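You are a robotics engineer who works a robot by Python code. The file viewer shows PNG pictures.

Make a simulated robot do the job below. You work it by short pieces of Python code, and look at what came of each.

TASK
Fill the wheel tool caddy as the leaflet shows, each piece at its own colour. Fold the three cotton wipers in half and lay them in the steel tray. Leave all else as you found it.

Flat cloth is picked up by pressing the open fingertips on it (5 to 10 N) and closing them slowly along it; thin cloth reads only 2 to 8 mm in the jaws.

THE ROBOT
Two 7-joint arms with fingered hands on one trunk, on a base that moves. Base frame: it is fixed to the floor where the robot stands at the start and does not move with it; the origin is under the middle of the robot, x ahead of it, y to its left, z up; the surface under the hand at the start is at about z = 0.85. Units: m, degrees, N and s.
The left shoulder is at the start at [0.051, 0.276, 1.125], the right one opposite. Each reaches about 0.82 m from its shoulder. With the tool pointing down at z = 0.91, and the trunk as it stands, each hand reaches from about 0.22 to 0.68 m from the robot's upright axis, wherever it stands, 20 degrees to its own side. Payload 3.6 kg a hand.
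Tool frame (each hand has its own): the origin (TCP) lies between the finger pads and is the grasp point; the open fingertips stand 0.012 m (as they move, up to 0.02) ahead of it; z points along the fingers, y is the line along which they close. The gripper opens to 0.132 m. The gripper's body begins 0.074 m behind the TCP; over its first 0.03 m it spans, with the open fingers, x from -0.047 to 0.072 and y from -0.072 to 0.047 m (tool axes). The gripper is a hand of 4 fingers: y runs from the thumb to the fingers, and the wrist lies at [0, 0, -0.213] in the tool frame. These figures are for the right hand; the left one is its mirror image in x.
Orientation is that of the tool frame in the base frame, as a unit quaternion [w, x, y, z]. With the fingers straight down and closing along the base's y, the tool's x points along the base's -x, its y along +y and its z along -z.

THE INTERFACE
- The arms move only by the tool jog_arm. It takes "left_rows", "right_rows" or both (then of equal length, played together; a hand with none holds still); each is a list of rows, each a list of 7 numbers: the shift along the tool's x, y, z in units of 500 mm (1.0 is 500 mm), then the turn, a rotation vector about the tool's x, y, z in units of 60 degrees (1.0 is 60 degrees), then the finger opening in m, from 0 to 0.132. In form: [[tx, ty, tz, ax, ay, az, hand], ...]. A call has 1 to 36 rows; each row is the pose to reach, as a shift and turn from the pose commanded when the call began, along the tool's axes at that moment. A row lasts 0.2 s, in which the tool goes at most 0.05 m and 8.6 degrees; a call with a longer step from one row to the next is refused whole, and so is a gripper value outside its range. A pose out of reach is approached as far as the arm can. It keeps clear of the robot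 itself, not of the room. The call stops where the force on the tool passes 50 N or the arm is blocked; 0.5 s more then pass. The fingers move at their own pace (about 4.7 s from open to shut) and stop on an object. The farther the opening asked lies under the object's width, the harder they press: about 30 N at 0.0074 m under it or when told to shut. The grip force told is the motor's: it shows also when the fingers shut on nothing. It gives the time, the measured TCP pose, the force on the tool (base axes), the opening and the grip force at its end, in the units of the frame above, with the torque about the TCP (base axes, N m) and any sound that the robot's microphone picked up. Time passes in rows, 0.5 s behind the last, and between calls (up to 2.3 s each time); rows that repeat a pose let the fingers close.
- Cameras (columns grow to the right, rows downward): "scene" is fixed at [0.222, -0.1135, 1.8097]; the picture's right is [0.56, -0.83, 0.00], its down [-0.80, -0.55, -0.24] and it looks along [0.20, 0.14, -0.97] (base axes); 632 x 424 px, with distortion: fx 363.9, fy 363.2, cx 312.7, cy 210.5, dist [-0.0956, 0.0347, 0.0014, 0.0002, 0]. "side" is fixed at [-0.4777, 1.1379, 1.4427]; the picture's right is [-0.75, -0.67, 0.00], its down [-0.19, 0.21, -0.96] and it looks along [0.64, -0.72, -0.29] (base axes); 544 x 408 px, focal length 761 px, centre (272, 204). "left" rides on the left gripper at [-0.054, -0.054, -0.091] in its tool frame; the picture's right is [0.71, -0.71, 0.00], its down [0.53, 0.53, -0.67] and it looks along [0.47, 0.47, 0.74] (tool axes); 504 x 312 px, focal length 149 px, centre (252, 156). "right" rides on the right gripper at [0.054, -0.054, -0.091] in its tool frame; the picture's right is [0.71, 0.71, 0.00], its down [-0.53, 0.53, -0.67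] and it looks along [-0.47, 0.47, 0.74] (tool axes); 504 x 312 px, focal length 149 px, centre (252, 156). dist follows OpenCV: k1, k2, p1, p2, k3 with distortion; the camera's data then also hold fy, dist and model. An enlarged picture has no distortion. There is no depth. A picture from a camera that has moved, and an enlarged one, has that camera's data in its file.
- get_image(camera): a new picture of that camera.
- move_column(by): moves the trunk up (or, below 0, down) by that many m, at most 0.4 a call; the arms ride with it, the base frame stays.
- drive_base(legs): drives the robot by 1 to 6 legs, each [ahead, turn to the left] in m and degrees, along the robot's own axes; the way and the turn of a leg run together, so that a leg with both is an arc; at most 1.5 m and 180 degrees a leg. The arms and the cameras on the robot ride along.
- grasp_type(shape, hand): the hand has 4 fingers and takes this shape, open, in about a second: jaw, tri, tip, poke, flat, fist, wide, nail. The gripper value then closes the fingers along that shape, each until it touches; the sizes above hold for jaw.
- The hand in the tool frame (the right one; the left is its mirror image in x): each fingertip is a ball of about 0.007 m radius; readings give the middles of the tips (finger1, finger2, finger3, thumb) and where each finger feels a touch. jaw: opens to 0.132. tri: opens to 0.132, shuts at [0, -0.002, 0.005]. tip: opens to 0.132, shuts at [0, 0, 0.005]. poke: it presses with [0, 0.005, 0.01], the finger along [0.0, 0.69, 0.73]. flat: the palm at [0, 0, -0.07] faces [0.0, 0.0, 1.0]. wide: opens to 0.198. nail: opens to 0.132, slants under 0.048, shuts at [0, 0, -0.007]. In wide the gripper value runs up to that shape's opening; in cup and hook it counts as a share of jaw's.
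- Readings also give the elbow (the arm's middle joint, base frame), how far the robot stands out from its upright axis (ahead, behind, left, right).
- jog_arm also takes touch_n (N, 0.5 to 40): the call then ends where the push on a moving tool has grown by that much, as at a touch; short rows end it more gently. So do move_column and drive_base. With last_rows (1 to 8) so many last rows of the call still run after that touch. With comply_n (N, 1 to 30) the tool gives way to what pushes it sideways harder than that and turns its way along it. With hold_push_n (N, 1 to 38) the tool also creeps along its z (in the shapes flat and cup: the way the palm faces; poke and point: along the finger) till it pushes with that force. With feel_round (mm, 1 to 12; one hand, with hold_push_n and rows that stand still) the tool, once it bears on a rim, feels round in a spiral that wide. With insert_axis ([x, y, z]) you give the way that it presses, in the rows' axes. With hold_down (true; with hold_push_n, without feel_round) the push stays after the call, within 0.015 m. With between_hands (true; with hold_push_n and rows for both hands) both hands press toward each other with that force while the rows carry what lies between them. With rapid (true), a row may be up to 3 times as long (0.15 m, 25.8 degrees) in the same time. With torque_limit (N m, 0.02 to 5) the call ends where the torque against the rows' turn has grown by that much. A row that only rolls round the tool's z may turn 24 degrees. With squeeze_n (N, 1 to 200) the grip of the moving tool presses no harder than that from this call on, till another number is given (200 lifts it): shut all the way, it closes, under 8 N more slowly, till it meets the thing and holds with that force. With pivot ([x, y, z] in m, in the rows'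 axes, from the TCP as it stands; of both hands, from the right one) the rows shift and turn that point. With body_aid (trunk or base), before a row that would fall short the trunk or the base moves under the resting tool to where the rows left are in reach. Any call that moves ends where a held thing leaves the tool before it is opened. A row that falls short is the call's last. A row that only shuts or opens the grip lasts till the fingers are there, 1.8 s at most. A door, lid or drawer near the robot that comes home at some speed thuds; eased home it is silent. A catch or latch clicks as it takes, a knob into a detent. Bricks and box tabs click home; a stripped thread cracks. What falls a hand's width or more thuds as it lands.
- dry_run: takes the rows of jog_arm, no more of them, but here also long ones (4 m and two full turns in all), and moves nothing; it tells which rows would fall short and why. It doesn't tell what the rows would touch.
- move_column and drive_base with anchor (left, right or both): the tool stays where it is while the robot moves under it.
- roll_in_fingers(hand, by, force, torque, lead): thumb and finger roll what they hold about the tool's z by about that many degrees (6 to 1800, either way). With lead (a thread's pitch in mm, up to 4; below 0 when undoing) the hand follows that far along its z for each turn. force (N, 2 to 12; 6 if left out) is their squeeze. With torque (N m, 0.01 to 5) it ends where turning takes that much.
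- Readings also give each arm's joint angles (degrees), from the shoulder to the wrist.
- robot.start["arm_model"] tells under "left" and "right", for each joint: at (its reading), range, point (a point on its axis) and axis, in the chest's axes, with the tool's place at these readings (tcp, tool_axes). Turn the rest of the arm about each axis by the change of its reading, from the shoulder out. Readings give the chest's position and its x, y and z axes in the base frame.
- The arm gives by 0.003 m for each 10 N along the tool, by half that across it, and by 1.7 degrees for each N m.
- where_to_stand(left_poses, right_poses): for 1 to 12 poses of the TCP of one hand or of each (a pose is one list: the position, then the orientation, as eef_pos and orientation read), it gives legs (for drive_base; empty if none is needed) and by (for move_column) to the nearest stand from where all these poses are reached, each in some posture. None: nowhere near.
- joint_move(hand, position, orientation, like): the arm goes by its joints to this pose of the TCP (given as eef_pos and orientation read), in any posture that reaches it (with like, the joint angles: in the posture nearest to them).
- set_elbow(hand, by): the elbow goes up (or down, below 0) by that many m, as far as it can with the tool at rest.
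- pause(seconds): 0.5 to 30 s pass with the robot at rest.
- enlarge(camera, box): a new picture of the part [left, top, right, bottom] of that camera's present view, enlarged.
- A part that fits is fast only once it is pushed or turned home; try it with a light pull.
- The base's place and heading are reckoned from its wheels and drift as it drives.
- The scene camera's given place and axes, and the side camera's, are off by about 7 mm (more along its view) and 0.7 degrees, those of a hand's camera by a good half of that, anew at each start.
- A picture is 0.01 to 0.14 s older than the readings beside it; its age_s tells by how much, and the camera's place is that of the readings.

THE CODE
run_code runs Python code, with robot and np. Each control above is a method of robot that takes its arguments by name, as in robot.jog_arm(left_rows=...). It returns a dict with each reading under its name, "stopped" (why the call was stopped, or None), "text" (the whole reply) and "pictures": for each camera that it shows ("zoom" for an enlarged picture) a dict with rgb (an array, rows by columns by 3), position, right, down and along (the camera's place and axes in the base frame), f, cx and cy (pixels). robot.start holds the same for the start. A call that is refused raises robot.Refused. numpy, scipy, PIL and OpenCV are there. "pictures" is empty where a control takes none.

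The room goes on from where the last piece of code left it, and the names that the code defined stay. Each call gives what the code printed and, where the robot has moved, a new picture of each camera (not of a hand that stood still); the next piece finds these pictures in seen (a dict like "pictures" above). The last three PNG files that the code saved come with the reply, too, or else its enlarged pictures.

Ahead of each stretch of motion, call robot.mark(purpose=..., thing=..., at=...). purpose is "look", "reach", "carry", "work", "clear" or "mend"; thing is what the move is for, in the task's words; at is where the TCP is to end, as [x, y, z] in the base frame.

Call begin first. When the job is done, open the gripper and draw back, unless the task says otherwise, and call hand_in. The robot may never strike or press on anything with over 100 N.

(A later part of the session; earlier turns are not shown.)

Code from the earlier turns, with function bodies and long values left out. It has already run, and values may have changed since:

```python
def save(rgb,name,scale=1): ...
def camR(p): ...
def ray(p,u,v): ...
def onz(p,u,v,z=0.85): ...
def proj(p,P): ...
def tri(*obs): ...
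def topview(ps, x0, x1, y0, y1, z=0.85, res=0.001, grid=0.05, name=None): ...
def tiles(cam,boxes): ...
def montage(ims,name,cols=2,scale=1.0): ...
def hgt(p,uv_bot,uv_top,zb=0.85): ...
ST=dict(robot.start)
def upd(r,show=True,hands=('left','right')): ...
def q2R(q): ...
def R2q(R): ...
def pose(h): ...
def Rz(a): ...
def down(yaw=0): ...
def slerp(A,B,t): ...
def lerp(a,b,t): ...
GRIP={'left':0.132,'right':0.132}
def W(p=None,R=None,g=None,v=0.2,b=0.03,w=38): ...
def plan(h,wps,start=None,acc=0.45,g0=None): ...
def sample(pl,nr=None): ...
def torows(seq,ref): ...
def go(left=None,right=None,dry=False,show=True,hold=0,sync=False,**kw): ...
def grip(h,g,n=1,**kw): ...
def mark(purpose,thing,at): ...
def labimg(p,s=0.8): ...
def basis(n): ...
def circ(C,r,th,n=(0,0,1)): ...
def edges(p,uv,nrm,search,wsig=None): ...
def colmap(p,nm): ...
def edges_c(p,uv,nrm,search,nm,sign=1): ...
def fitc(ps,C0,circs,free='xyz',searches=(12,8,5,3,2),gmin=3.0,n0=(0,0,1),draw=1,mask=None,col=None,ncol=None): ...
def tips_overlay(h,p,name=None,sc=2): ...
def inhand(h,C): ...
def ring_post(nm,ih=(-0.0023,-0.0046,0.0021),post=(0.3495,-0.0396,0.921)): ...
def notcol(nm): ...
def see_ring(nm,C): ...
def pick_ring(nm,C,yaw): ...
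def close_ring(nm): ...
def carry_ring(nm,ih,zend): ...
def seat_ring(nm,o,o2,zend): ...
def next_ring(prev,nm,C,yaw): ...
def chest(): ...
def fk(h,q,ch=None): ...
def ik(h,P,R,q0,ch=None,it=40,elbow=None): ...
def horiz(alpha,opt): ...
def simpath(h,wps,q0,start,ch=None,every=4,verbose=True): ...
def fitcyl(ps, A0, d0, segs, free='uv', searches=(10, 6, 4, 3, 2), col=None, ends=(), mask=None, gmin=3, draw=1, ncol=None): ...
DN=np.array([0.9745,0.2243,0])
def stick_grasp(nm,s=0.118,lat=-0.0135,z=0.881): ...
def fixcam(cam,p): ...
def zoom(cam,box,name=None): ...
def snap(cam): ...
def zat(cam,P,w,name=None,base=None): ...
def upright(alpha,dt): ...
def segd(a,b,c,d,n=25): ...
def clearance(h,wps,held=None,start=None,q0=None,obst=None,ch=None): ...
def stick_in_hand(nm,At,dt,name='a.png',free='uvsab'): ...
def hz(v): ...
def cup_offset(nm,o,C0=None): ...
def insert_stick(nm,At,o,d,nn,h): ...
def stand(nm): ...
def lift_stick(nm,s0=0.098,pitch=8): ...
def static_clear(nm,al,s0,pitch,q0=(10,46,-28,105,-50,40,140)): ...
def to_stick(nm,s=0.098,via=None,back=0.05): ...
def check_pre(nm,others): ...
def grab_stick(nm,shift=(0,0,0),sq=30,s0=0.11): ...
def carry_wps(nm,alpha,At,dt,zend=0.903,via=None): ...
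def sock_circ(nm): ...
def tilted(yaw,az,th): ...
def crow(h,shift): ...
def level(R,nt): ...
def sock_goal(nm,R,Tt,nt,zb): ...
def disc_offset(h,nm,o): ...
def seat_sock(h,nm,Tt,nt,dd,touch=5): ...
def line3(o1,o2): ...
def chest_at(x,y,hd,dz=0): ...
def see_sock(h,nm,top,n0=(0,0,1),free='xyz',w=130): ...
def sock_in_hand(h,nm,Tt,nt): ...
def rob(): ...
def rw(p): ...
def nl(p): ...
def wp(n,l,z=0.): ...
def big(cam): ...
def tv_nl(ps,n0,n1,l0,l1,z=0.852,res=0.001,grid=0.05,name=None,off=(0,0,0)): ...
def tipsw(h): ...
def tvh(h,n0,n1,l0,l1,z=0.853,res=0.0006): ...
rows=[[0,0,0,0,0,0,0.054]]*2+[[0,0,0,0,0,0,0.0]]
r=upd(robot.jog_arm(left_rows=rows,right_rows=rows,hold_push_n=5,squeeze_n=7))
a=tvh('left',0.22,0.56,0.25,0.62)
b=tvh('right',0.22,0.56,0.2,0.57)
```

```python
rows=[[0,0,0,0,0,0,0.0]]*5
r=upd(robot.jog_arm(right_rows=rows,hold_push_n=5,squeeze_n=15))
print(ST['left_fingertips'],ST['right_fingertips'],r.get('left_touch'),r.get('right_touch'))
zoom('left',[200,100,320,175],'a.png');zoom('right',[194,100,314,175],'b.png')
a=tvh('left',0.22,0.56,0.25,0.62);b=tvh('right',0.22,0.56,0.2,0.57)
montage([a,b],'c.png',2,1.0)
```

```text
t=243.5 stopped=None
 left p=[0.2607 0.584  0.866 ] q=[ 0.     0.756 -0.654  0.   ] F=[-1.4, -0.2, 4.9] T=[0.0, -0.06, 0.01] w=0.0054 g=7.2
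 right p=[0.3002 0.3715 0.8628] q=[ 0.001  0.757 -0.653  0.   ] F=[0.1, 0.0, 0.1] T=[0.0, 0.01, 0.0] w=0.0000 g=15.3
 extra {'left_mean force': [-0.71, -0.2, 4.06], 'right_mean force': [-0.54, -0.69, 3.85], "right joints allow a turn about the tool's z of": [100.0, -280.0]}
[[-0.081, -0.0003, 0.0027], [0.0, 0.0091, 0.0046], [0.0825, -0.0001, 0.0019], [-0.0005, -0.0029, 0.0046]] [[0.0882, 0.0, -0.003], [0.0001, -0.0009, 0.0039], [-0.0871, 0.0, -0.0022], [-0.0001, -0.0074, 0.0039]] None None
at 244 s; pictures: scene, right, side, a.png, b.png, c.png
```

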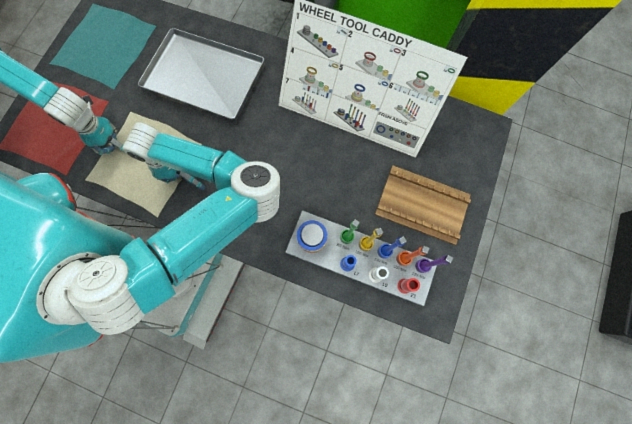

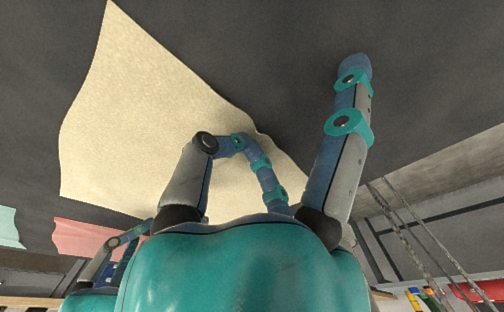

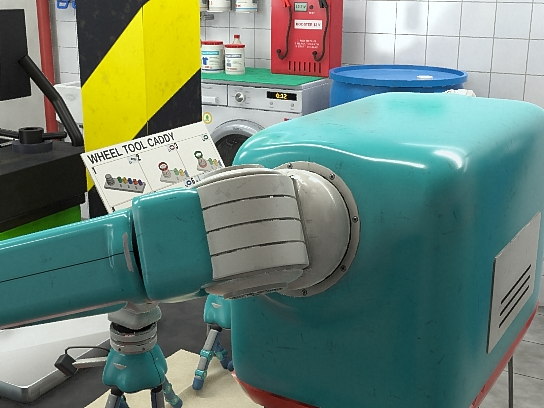

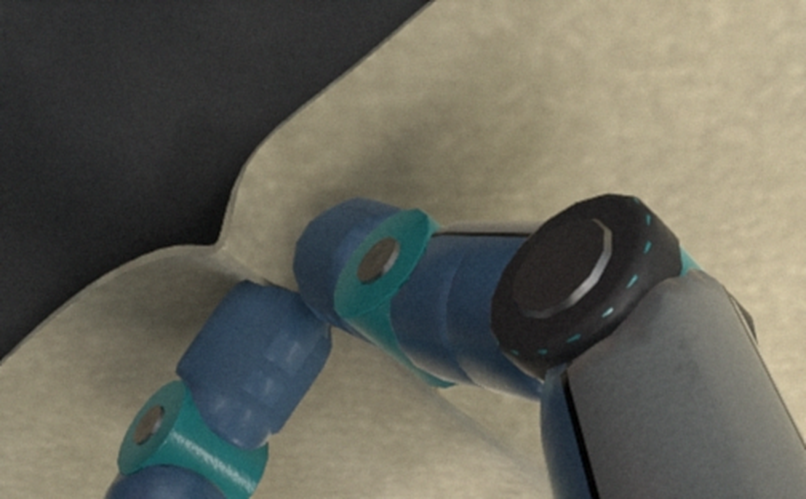

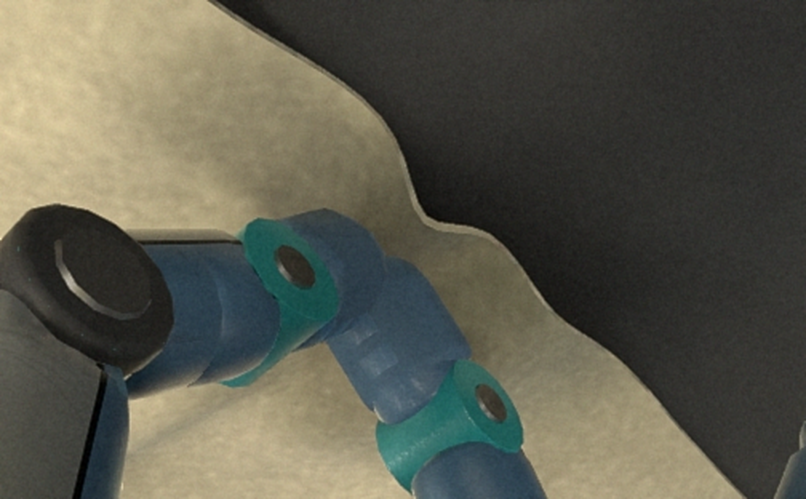

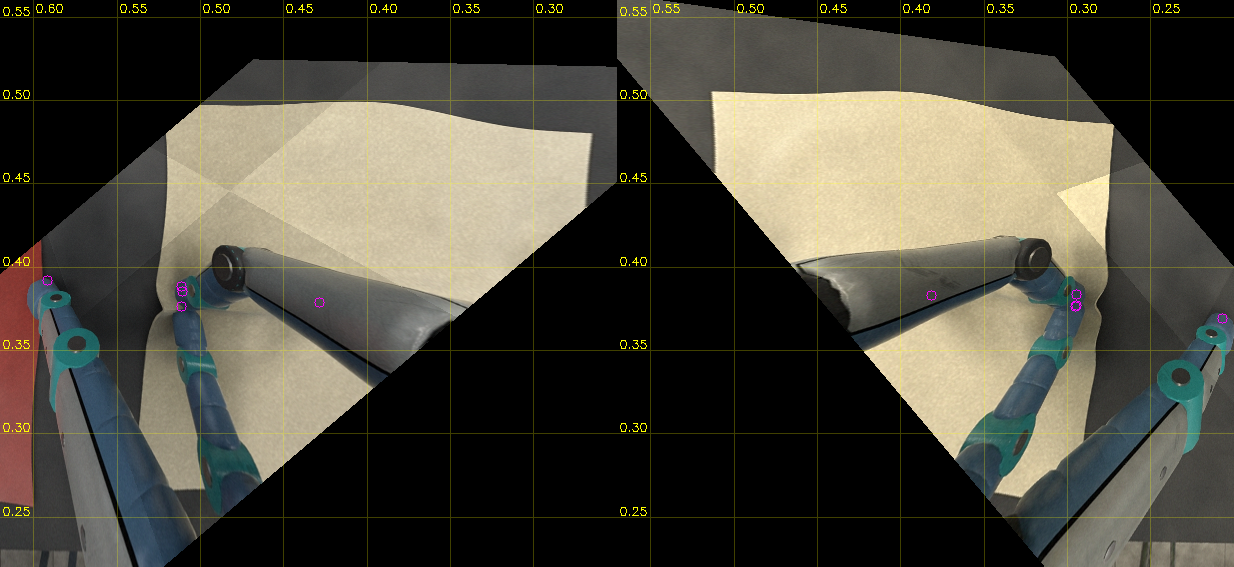

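```python
mark('mend','cream cotton wiper',pose('right')[0])
up=-0.007/0.5
rows=[[0,0,up,0,0,0,0.0],[0,0,up,0,0,0,0.05]]+[[0,0,up,0,0,0,0.05]]*2
r=upd(robot.jog_arm(right_rows=rows),True,('right',));print(ST['right_fingertips'])
zoom('right',[194,100,314,175],'a.png')
```

```text
t=245.3 stopped=None
 right p=[0.2992 0.3716 0.8696] q=[ 0.001  0.757 -0.653  0.   ] F=[0.2, -0.2, 0.0] T=[0.02, 0.03, 0.0] w=0.0504 g=0.1
 extra {'left_mean force': [-1.14, -0.18, 4.5], 'right_mean force': [0.19, -0.28, -0.14], "right joints allow a turn about the tool's z of": [90.0, -280.0]}
[[0.0957, 0.0, -0.0085], [-0.0002, 0.0312, 0.0048], [-0.0969, -0.0002, -0.0082], [-0.0004, -0.0314, 0.0056]]
at 245 s; pictures: scene, right, side, a.png
```

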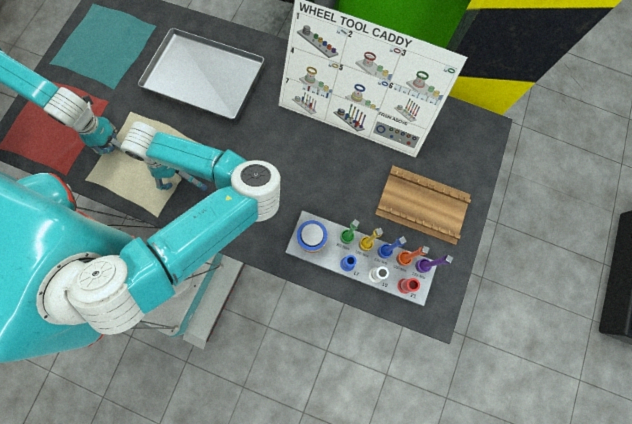

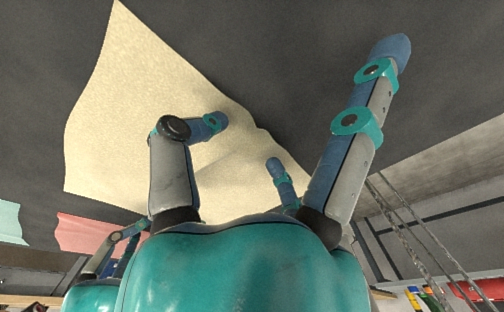

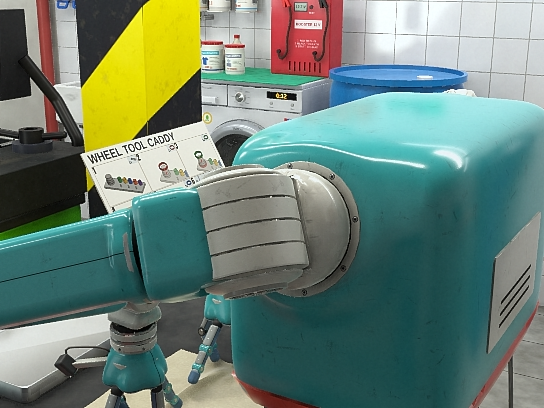

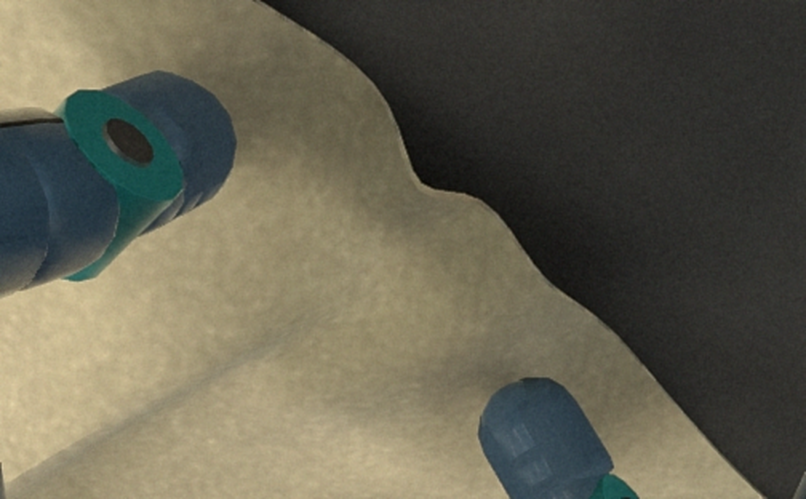

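```python
dn=0.006/0.5
rows=[[0,0,dn,0,0,0,0.05]]*5+[[0,0,dn,0,0,0,0.0]]
r=upd(robot.jog_arm(right_rows=rows,hold_push_n=8,squeeze_n=6),True,('right',));print(ST['right_fingertips'])
zoom('right',[194,100,314,175],'a.png')
```

```text
t=247.0 stopped=None
 right p=[0.301  0.3718 0.8607] q=[-0.002  0.757 -0.654  0.002] F=[2.1, 0.0, 3.3] T=[0.04, -0.06, 0.0] w=0.0401 g=5.9
 extra {'left_mean force': [-0.95, -0.17, 4.52], 'right_mean force': [1.48, -0.8, 7.0], "right joints allow a turn about the tool's z of": [100.0, -280.0]}
[[0.0852, 0.0006, -0.001], [0.0, 0.0186, 0.0027], [-0.0855, -0.0003, -0.0006], [0.0, -0.0231, 0.0034]]
at 247 s; pictures: scene, right, side, a.png
```

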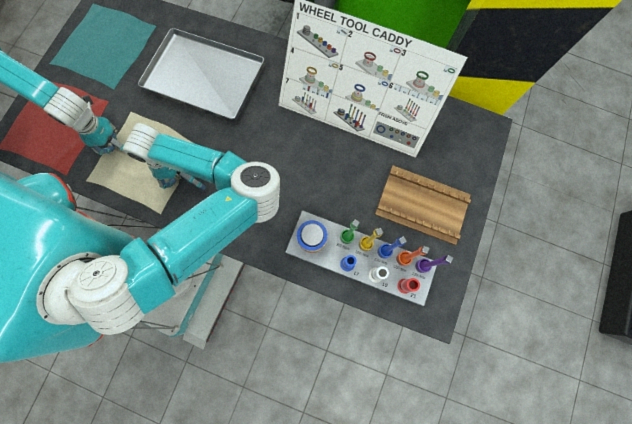

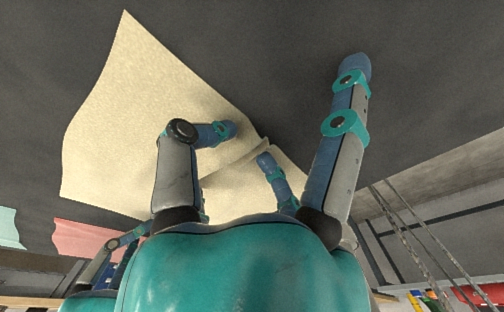

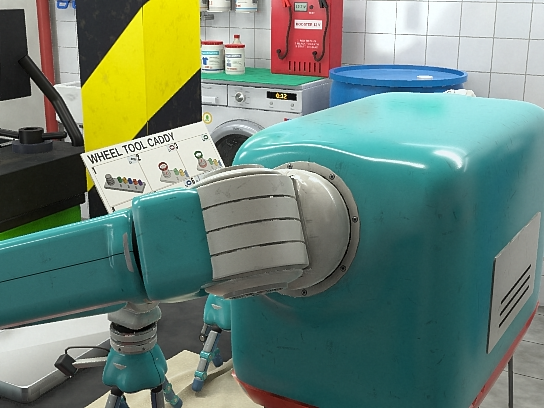

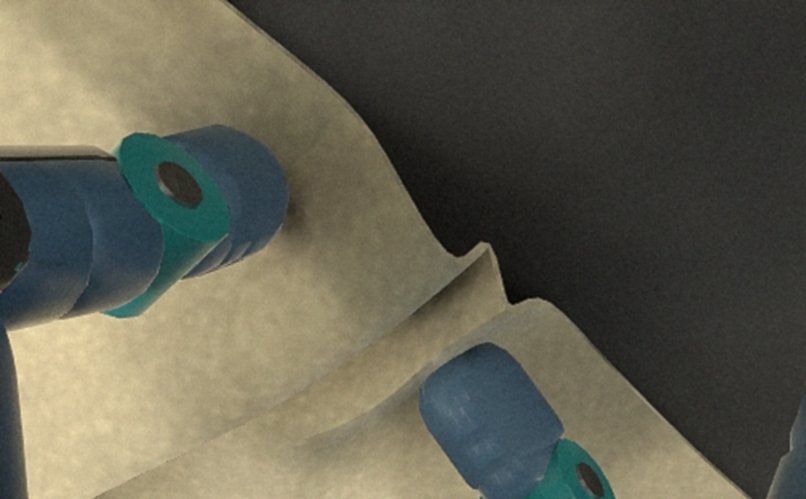

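```python
rows=[[0,0,0,0,0,0,0.0]]*8
r=upd(robot.jog_arm(right_rows=rows,hold_push_n=5,squeeze_n=7.5),True,('right','left'));print(ST['right_fingertips'],ST['left_fingertips'])
zoom('right',[194,100,314,175],'a.png')
a=tvh('left',0.22,0.56,0.25,0.62);b=tvh('right',0.22,0.56,0.2,0.57)
montage([a,b],'c.png',2,1.0)
```

```text
t=249.3 stopped=None
 right p=[0.3014 0.3723 0.8606] q=[-0.001  0.757 -0.654  0.001] F=[2.9, 0.0, 7.2] T=[0.01, -0.12, -0.01] w=0.0198 g=7.6
 left p=[0.2606 0.584  0.866 ] q=[ 0.     0.756 -0.654  0.   ] F=[-0.9, -0.2, 4.5] T=[0.0, -0.02, 0.01] w=0.0054 g=7.4
 extra {'left_mean force': [-1.19, -0.27, 4.59], 'right_mean force': [2.55, 0.17, 4.77], "right joints allow a turn about the tool's z of": [100.0, -280.0]}
[[0.0765, 0.0002, 0.004], [0.0, 0.0091, 0.002], [-0.0755, 0.0003, 0.0042], [-0.0001, -0.0136, 0.0032]] [[-0.081, -0.0003, 0.0027], [0.0, 0.0091, 0.0046], [0.0799, -0.0009, 0.0033], [-0.0005, -0.0029, 0.0046]]
at 249 s; pictures: scene, right, side, a.png, c.png
```

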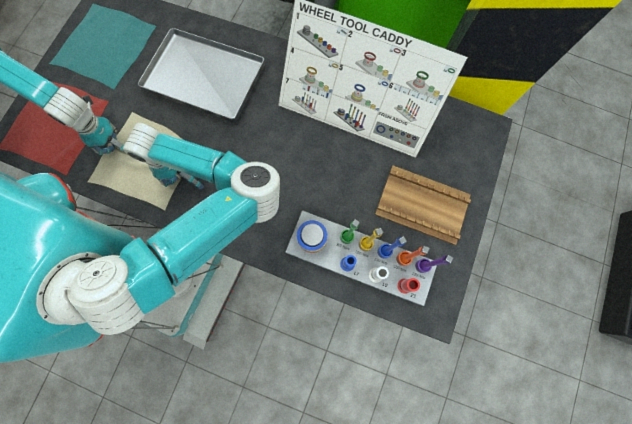

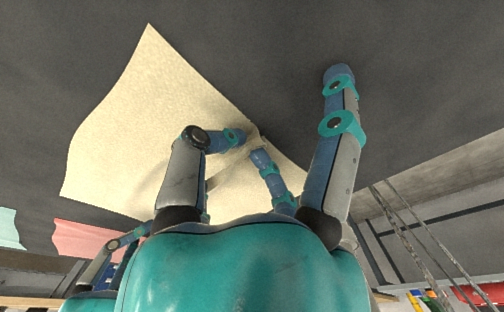

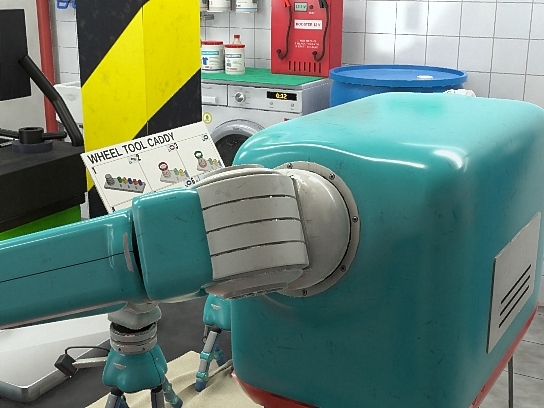

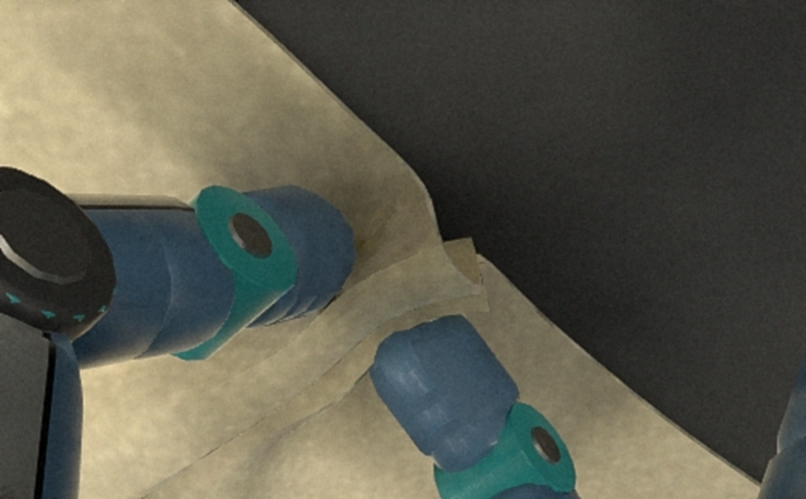

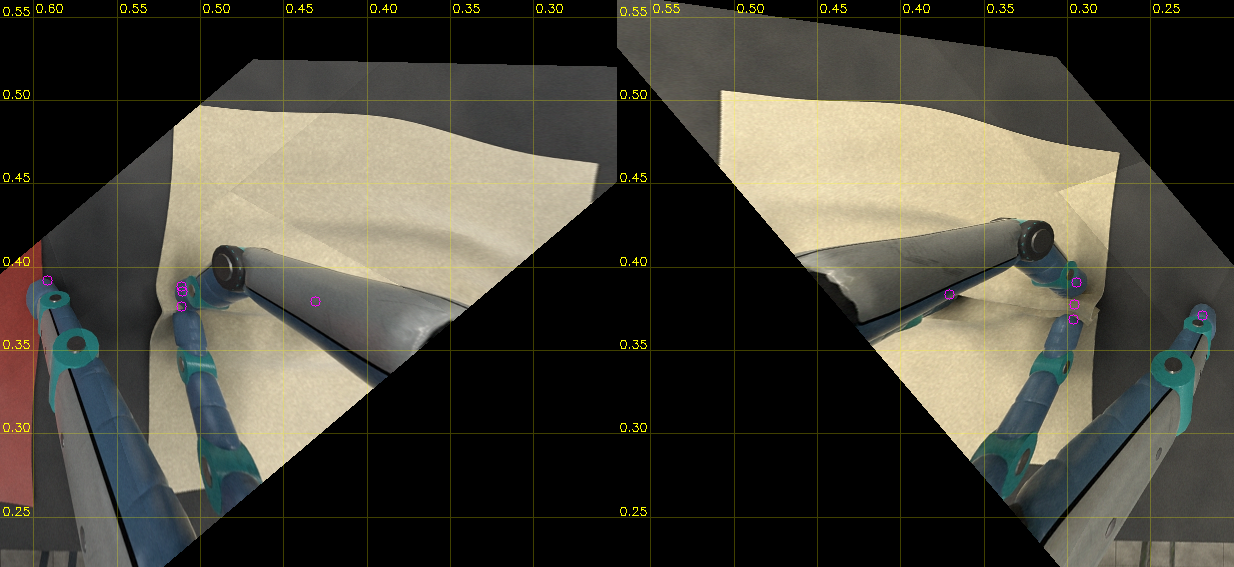

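```python
mark('work','cream cotton wiper',pose('left')[0]+[0,0,0.15])
GRIP['left']=GRIP['right']=0.0
Rp=down(98.2)
L0=pose('left')[0];R0=pose('right')[0]
go(left=[W([L0[0],L0[1],0.897],Rp,0.0,v=0.03)],right=[W([R0[0],R0[1],0.893],Rp,0.0,v=0.03)],sync=True)
print(ST['left_fingertips'],ST['right_fingertips'])
zoom('left',[150,50,370,230],'a.png');zoom('right',[134,50,354,230],'b.png')
```

```text
t=251.1 stopped=None
 left p=[0.2604 0.5845 0.8949] q=[ 0.     0.756 -0.654  0.   ] F=[-0.2, -0.7, 0.3] T=[0.07, -0.02, -0.01] w=0.0047 g=6.9
 right p=[0.2996 0.372  0.891 ] q=[ 0.001  0.756 -0.654  0.   ] F=[0.2, -0.2, -0.3] T=[0.04, 0.04, 0.0] w=0.0128 g=7.1
 extra {"left joints allow a turn about the tool's z of": [270.0, -90.0], "right joints allow a turn about the tool's z of": [90.0, -280.0]}
[[-0.081, -0.0003, 0.0027], [0.0, 0.0081, 0.0029], [0.0813, 0.0001, 0.0024], [-0.0005, -0.0029, 0.0046]] [[0.0765, 0.0002, 0.004], [-0.0006, 0.0067, 0.0016], [-0.0755, 0.0003, 0.0042], [0.0005, -0.0088, 0.0028]]
at 252 s; pictures: scene, right, left, side, a.png, b.png
```

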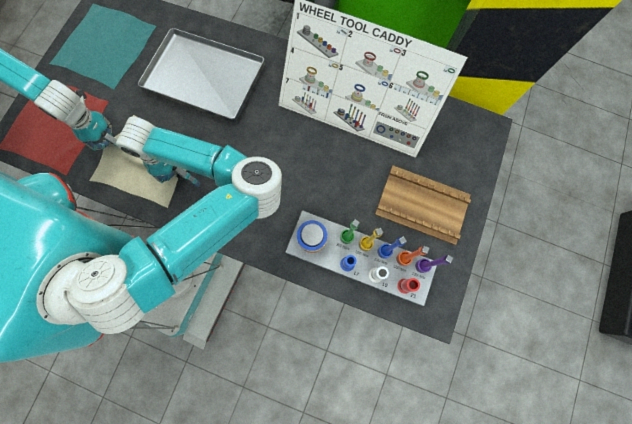

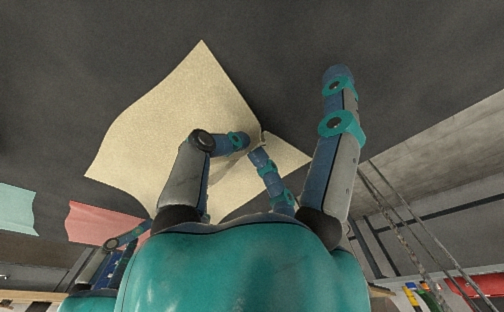

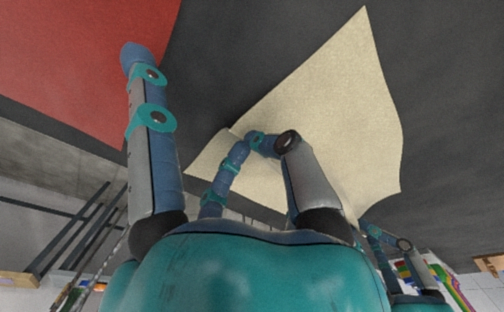

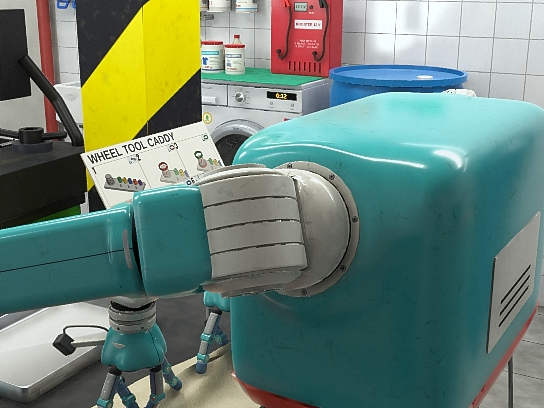

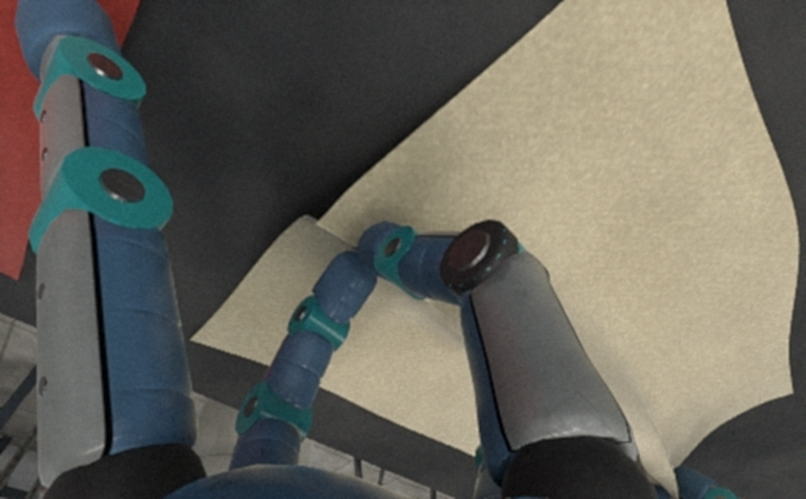

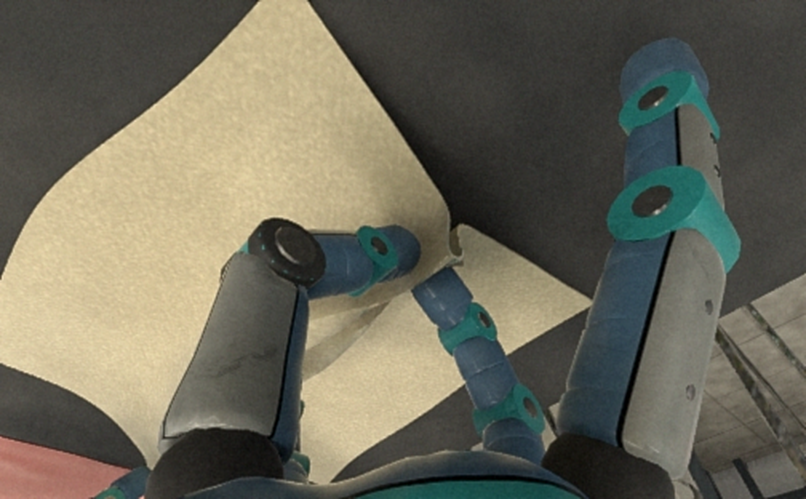

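```python
L0=pose('left')[0];R0=pose('right')[0]
go(left=[W([L0[0],L0[1],0.985],Rp,0.0,v=0.08),W(np.array([L0[0],L0[1],1.022])+DN*0.04,Rp,0.0,v=0.08)],right=[W([R0[0],R0[1],0.982],Rp,0.0,v=0.08),W(np.array([R0[0],R0[1],1.018])+DN*0.04,Rp,0.0,v=0.08)],sync=True)
print(ST['left_fingertips'],ST['right_fingertips'])
zoom('left',[150,50,410,230],'a.png');zoom('right',[94,50,354,230],'b.png');zoom('side',[0,230,240,408],'c.png')
```

```text
t=253.1 stopped=stopped in row 1 (left hand): the held thing left the tool; the commanded pose is now the measured one
 left p=[0.2605 0.5842 0.9044] q=[ 0.     0.756 -0.654  0.   ] F=[-0.6, -0.5, 0.0] T=[0.05, -0.09, -0.01] w=0.0000 g=3.8
 right p=[0.2996 0.371  0.8992] q=[ 0.001  0.756 -0.654  0.   ] F=[0.1, -0.2, -0.3] T=[0.04, 0.03, 0.0] w=0.0128 g=7.1
 extra {"left joints allow a turn about the tool's z of": [270.0, -90.0], "right joints allow a turn about the tool's z of": [90.0, -280.0], 'stopped in row 1 (left hand)': 'the held thing left the tool; the commanded pose is now the measured one'}
[[-0.0953, 0.0, -0.0077], [-0.0006, 0.0067, 0.0056], [0.0925, 0.0008, -0.006], [0.0, -0.0043, 0.0053]] [[0.0765, 0.0002, 0.004], [-0.0006, 0.0067, 0.0016], [-0.0755, 0.0003, 0.0042], [0.0003, -0.0083, 0.0031]]
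at 253 s; pictures: scene, right, left, side, a.png, b.png, c.png
```

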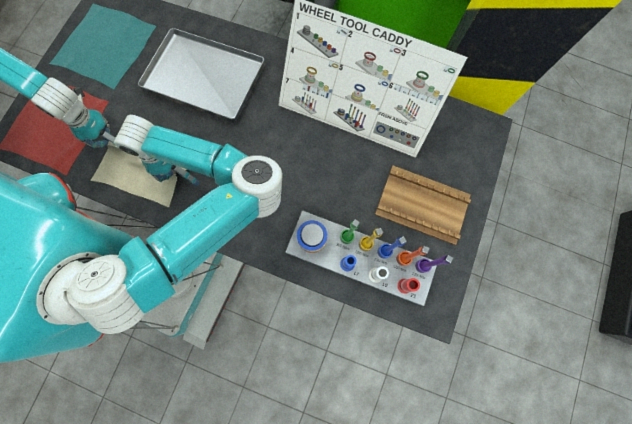

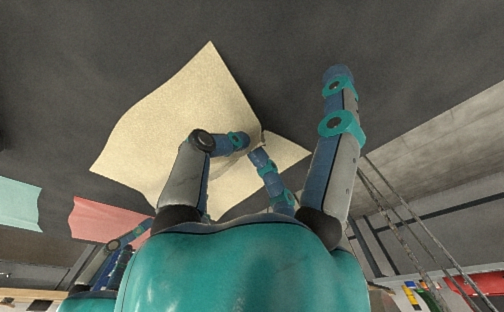

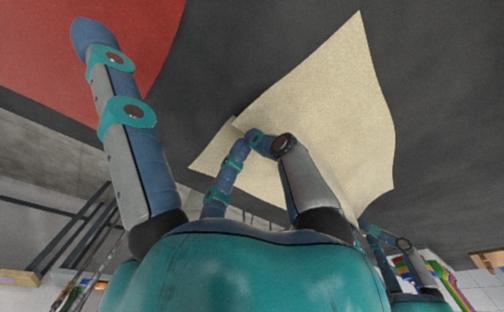

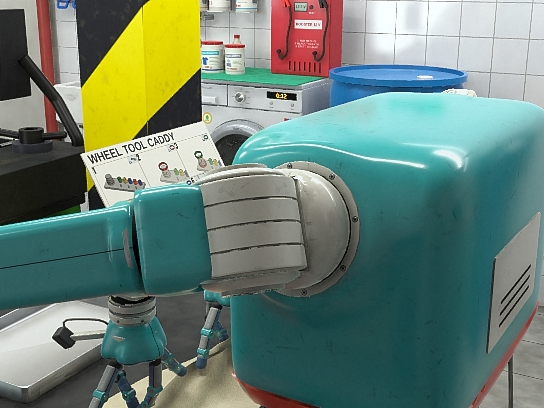

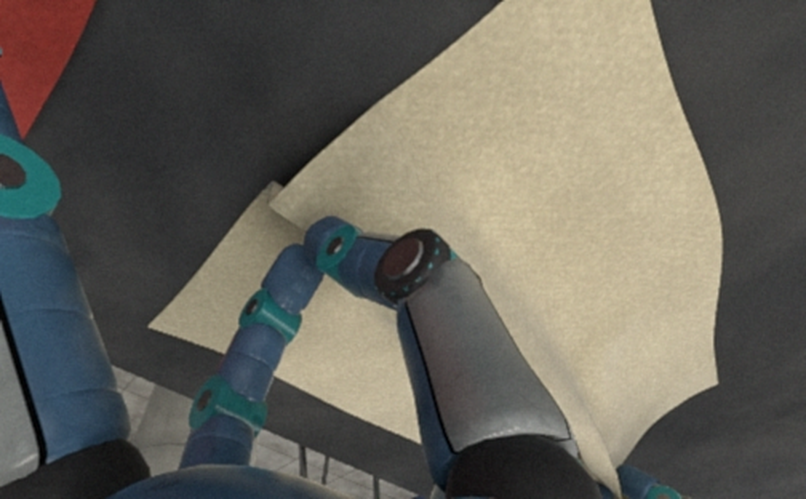

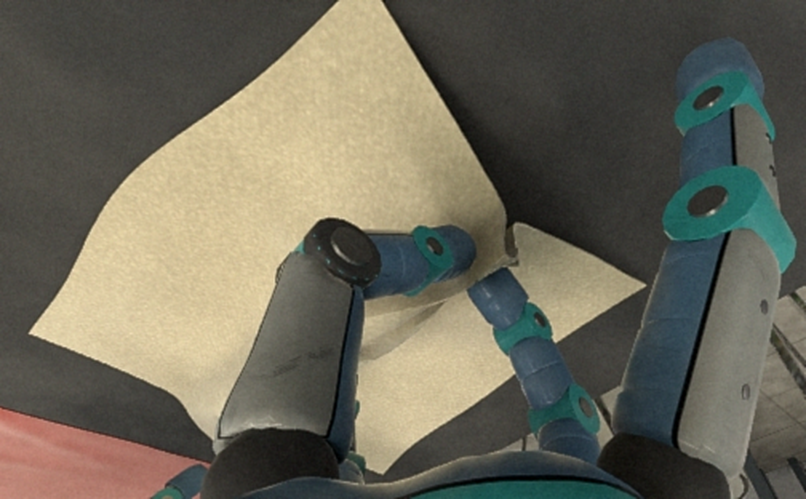

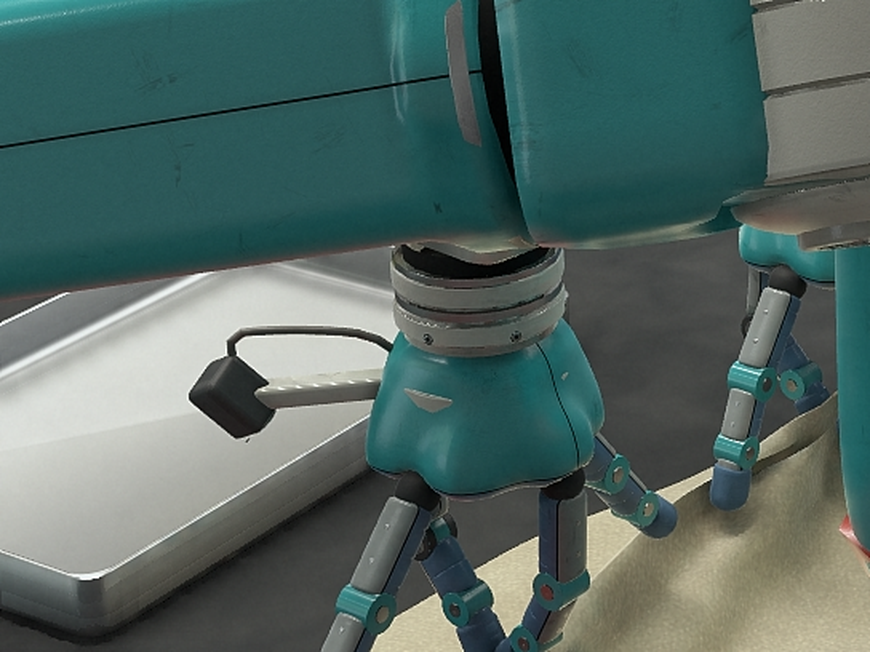

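```python
zoom('left',[150,50,410,230],'a.png');zoom('left',[200,100,320,175],'b.png')
a=tvh('left',0.22,0.56,0.25,0.62);b=tvh('right',0.22,0.56,0.2,0.57)
montage([a,b],'c.png',2,1.0)
```

```text
at 253 s; pictures: a.png, b.png, c.png
```

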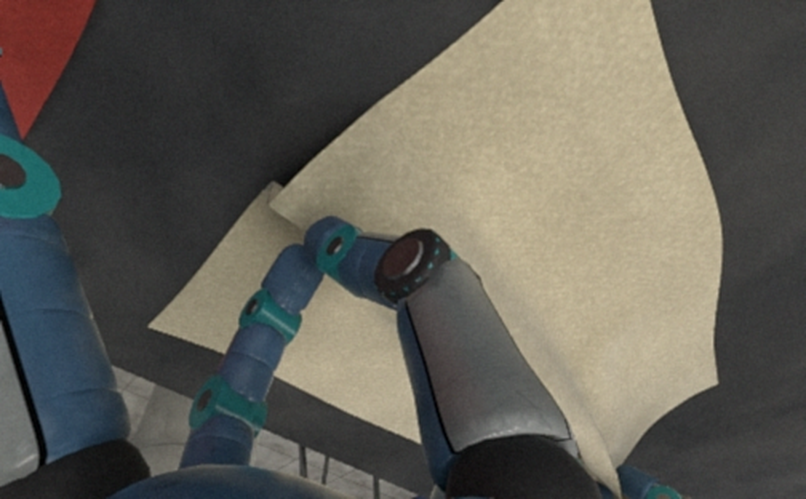

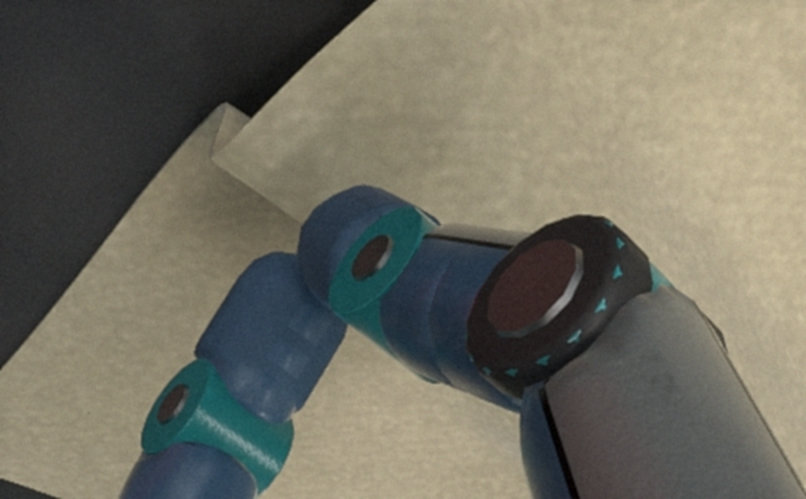

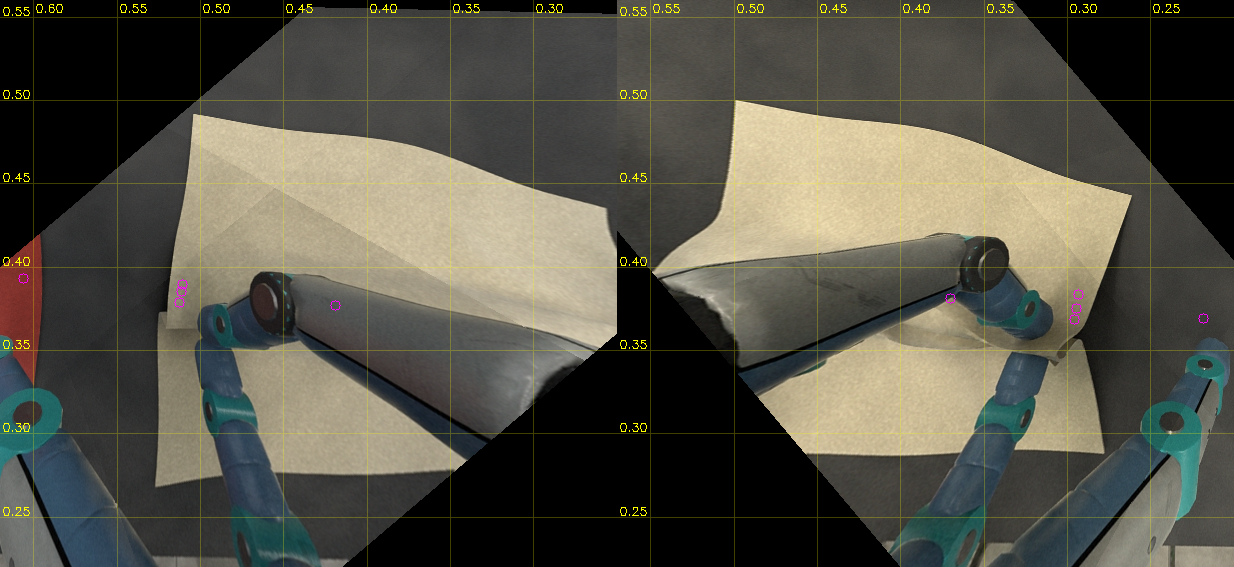

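```python
PL=wp(0.379,0.504,0.872)
mark('mend','cream cotton wiper',PL)
L0=pose('left')[0]
go(left=[W(wp(0.381,0.506,0.898),Rp,0.046,v=0.01),W(PL,Rp,0.046,v=0.04)])
print(ST['left_fingertips'])
zoom('left',[180,80,340,180],'a.png')
a=tvh('left',0.22,0.56,0.25,0.62)
montage([a],'c.png',1,1.0)
```

```text
t=255.4 stopped=None
 left p=[0.2563 0.5757 0.8715] q=[ 0.     0.756 -0.654  0.   ] F=[-0.5, -0.3, 0.2] T=[0.04, -0.06, 0.0] w=0.0459 g=0.0
 extra {"left joints allow a turn about the tool's z of": [280.0, -100.0]}
[[-0.0925, -0.0001, -0.0055], [-0.0001, 0.0302, 0.005], [0.0936, 0.0002, -0.0062], [-0.0002, -0.0289, 0.005]]
at 255 s; pictures: scene, left, side, a.png, c.png
```

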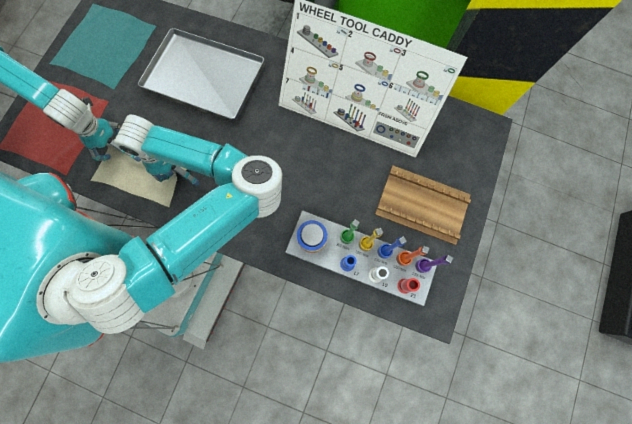

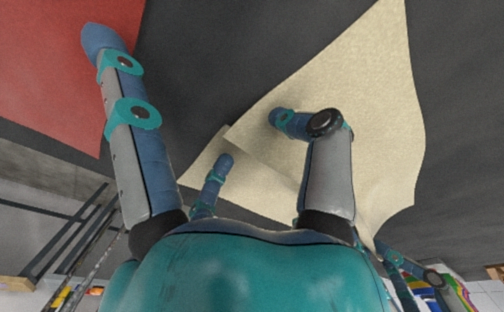

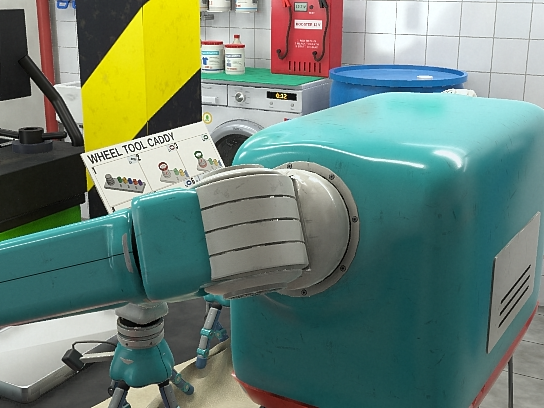

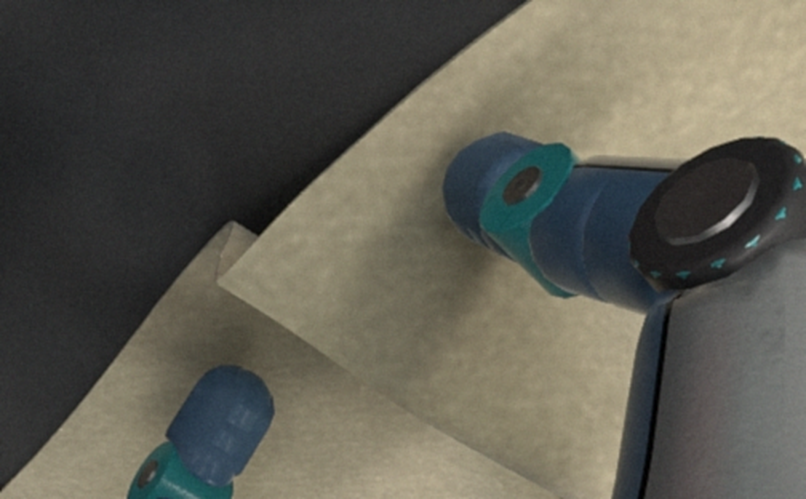

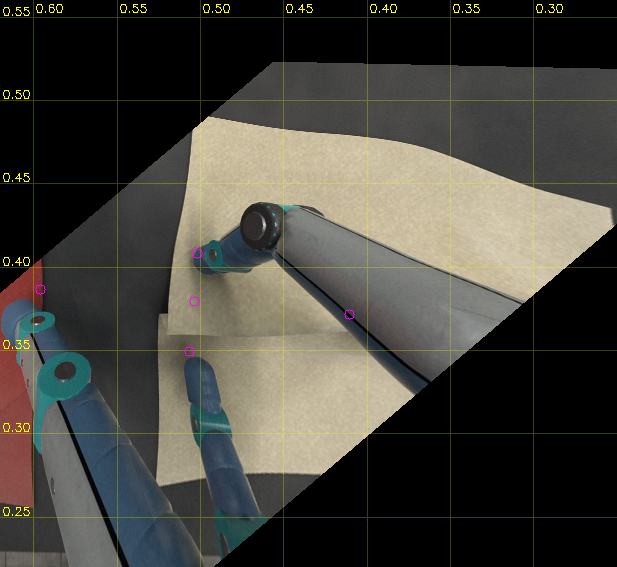

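```python
dn=0.005/0.5
rows=[[0,0,dn,0,0,0,0.046]]*4+[[0,0,dn,0,0,0,0.0]]*7
r=upd(robot.jog_arm(left_rows=rows,hold_push_n=6,squeeze_n=7.5),True,('left','right'));GRIP['left']=0.0;print(ST['left_fingertips'])
zoom('left',[180,80,340,180],'a.png')
```

```text
t=258.5 stopped=stopped in row 7 (left hand): the held thing left the tool; the commanded pose is now the measured one
 left p=[0.2564 0.5766 0.8659] q=[-0.001  0.756 -0.654  0.001] F=[0.2, 1.2, 4.9] T=[0.01, -0.09, 0.01] w=0.0178 g=0.1
 right p=[0.2996 0.3712 0.8991] q=[ 0.001  0.756 -0.654  0.   ] F=[0.0, -0.1, 0.0] T=[0.03, 0.01, 0.0] w=0.0128 g=7.1
 extra {'left_mean force': [-0.86, 0.79, 6.01], 'right_mean force': [0.07, -0.29, -0.36], "left joints allow a turn about the tool's z of": [280.0, -100.0], 'stopped in row 7 (left hand)': 'the held thing left the tool; the commanded pose is now the measured one'}
[[-0.0952, -0.0004, -0.009], [-0.0003, 0.013, 0.0055], [0.0949, 0.0009, -0.0089], [-0.0002, -0.0168, 0.0054]]
at 258 s; pictures: scene, left, side, a.png
```

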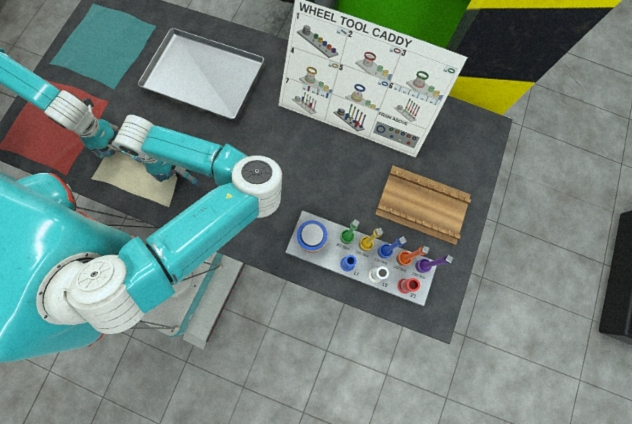

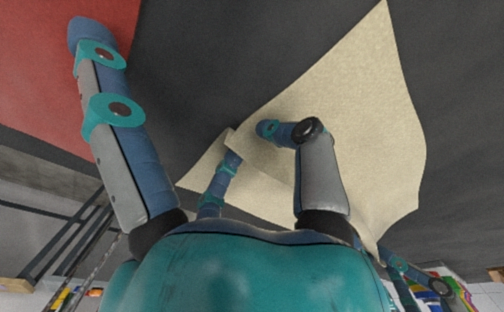

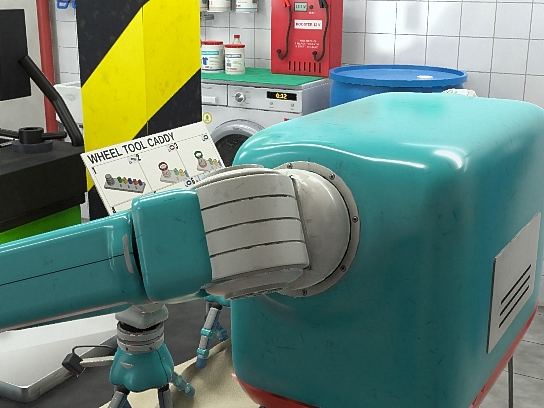

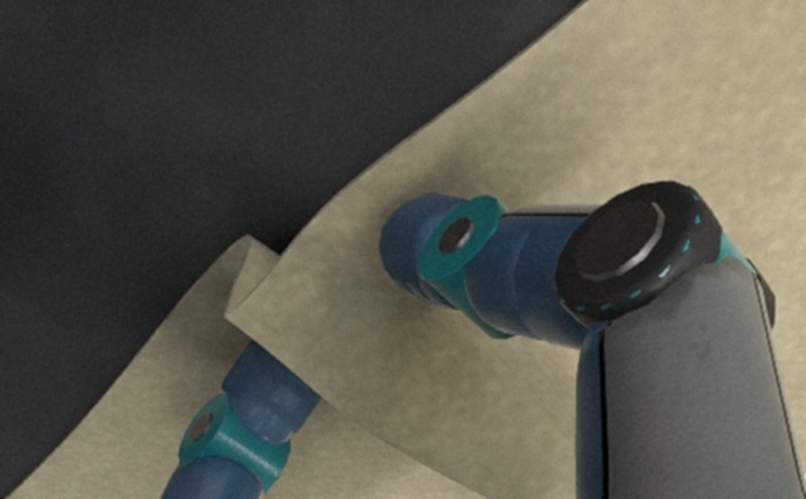

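```python
rows=[[0,0,0,0,0,0,0.0]]*5
r=upd(robot.jog_arm(left_rows=rows,hold_push_n=5),True,('left','right'));print(ST['left_fingertips'])
zoom('left',[180,80,340,180],'a.png')
```

```text
t=260.0 stopped=None
 left p=[0.2575 0.5763 0.8667] q=[-0.001  0.756 -0.654  0.001] F=[0.9, 0.1, 2.9] T=[0.04, -0.15, 0.0] w=0.0000 g=8.3
 right p=[0.2999 0.3712 0.8989] q=[ 0.001  0.756 -0.654  0.   ] F=[-0.1, -0.1, -0.3] T=[0.02, -0.01, 0.0] w=0.0128 g=7.7
 extra {'left_mean force': [-0.01, 0.35, 4.54], 'right_mean force': [0.04, -0.15, -0.17], "left joints allow a turn about the tool's z of": [280.0, -100.0]}
[[-0.0909, 0.0004, -0.005], [0.0003, 0.0075, 0.0047], [0.0905, -0.0004, -0.0049], [0.0002, -0.0041, 0.0059]]
at 260 s; pictures: scene, left, side, a.png
```

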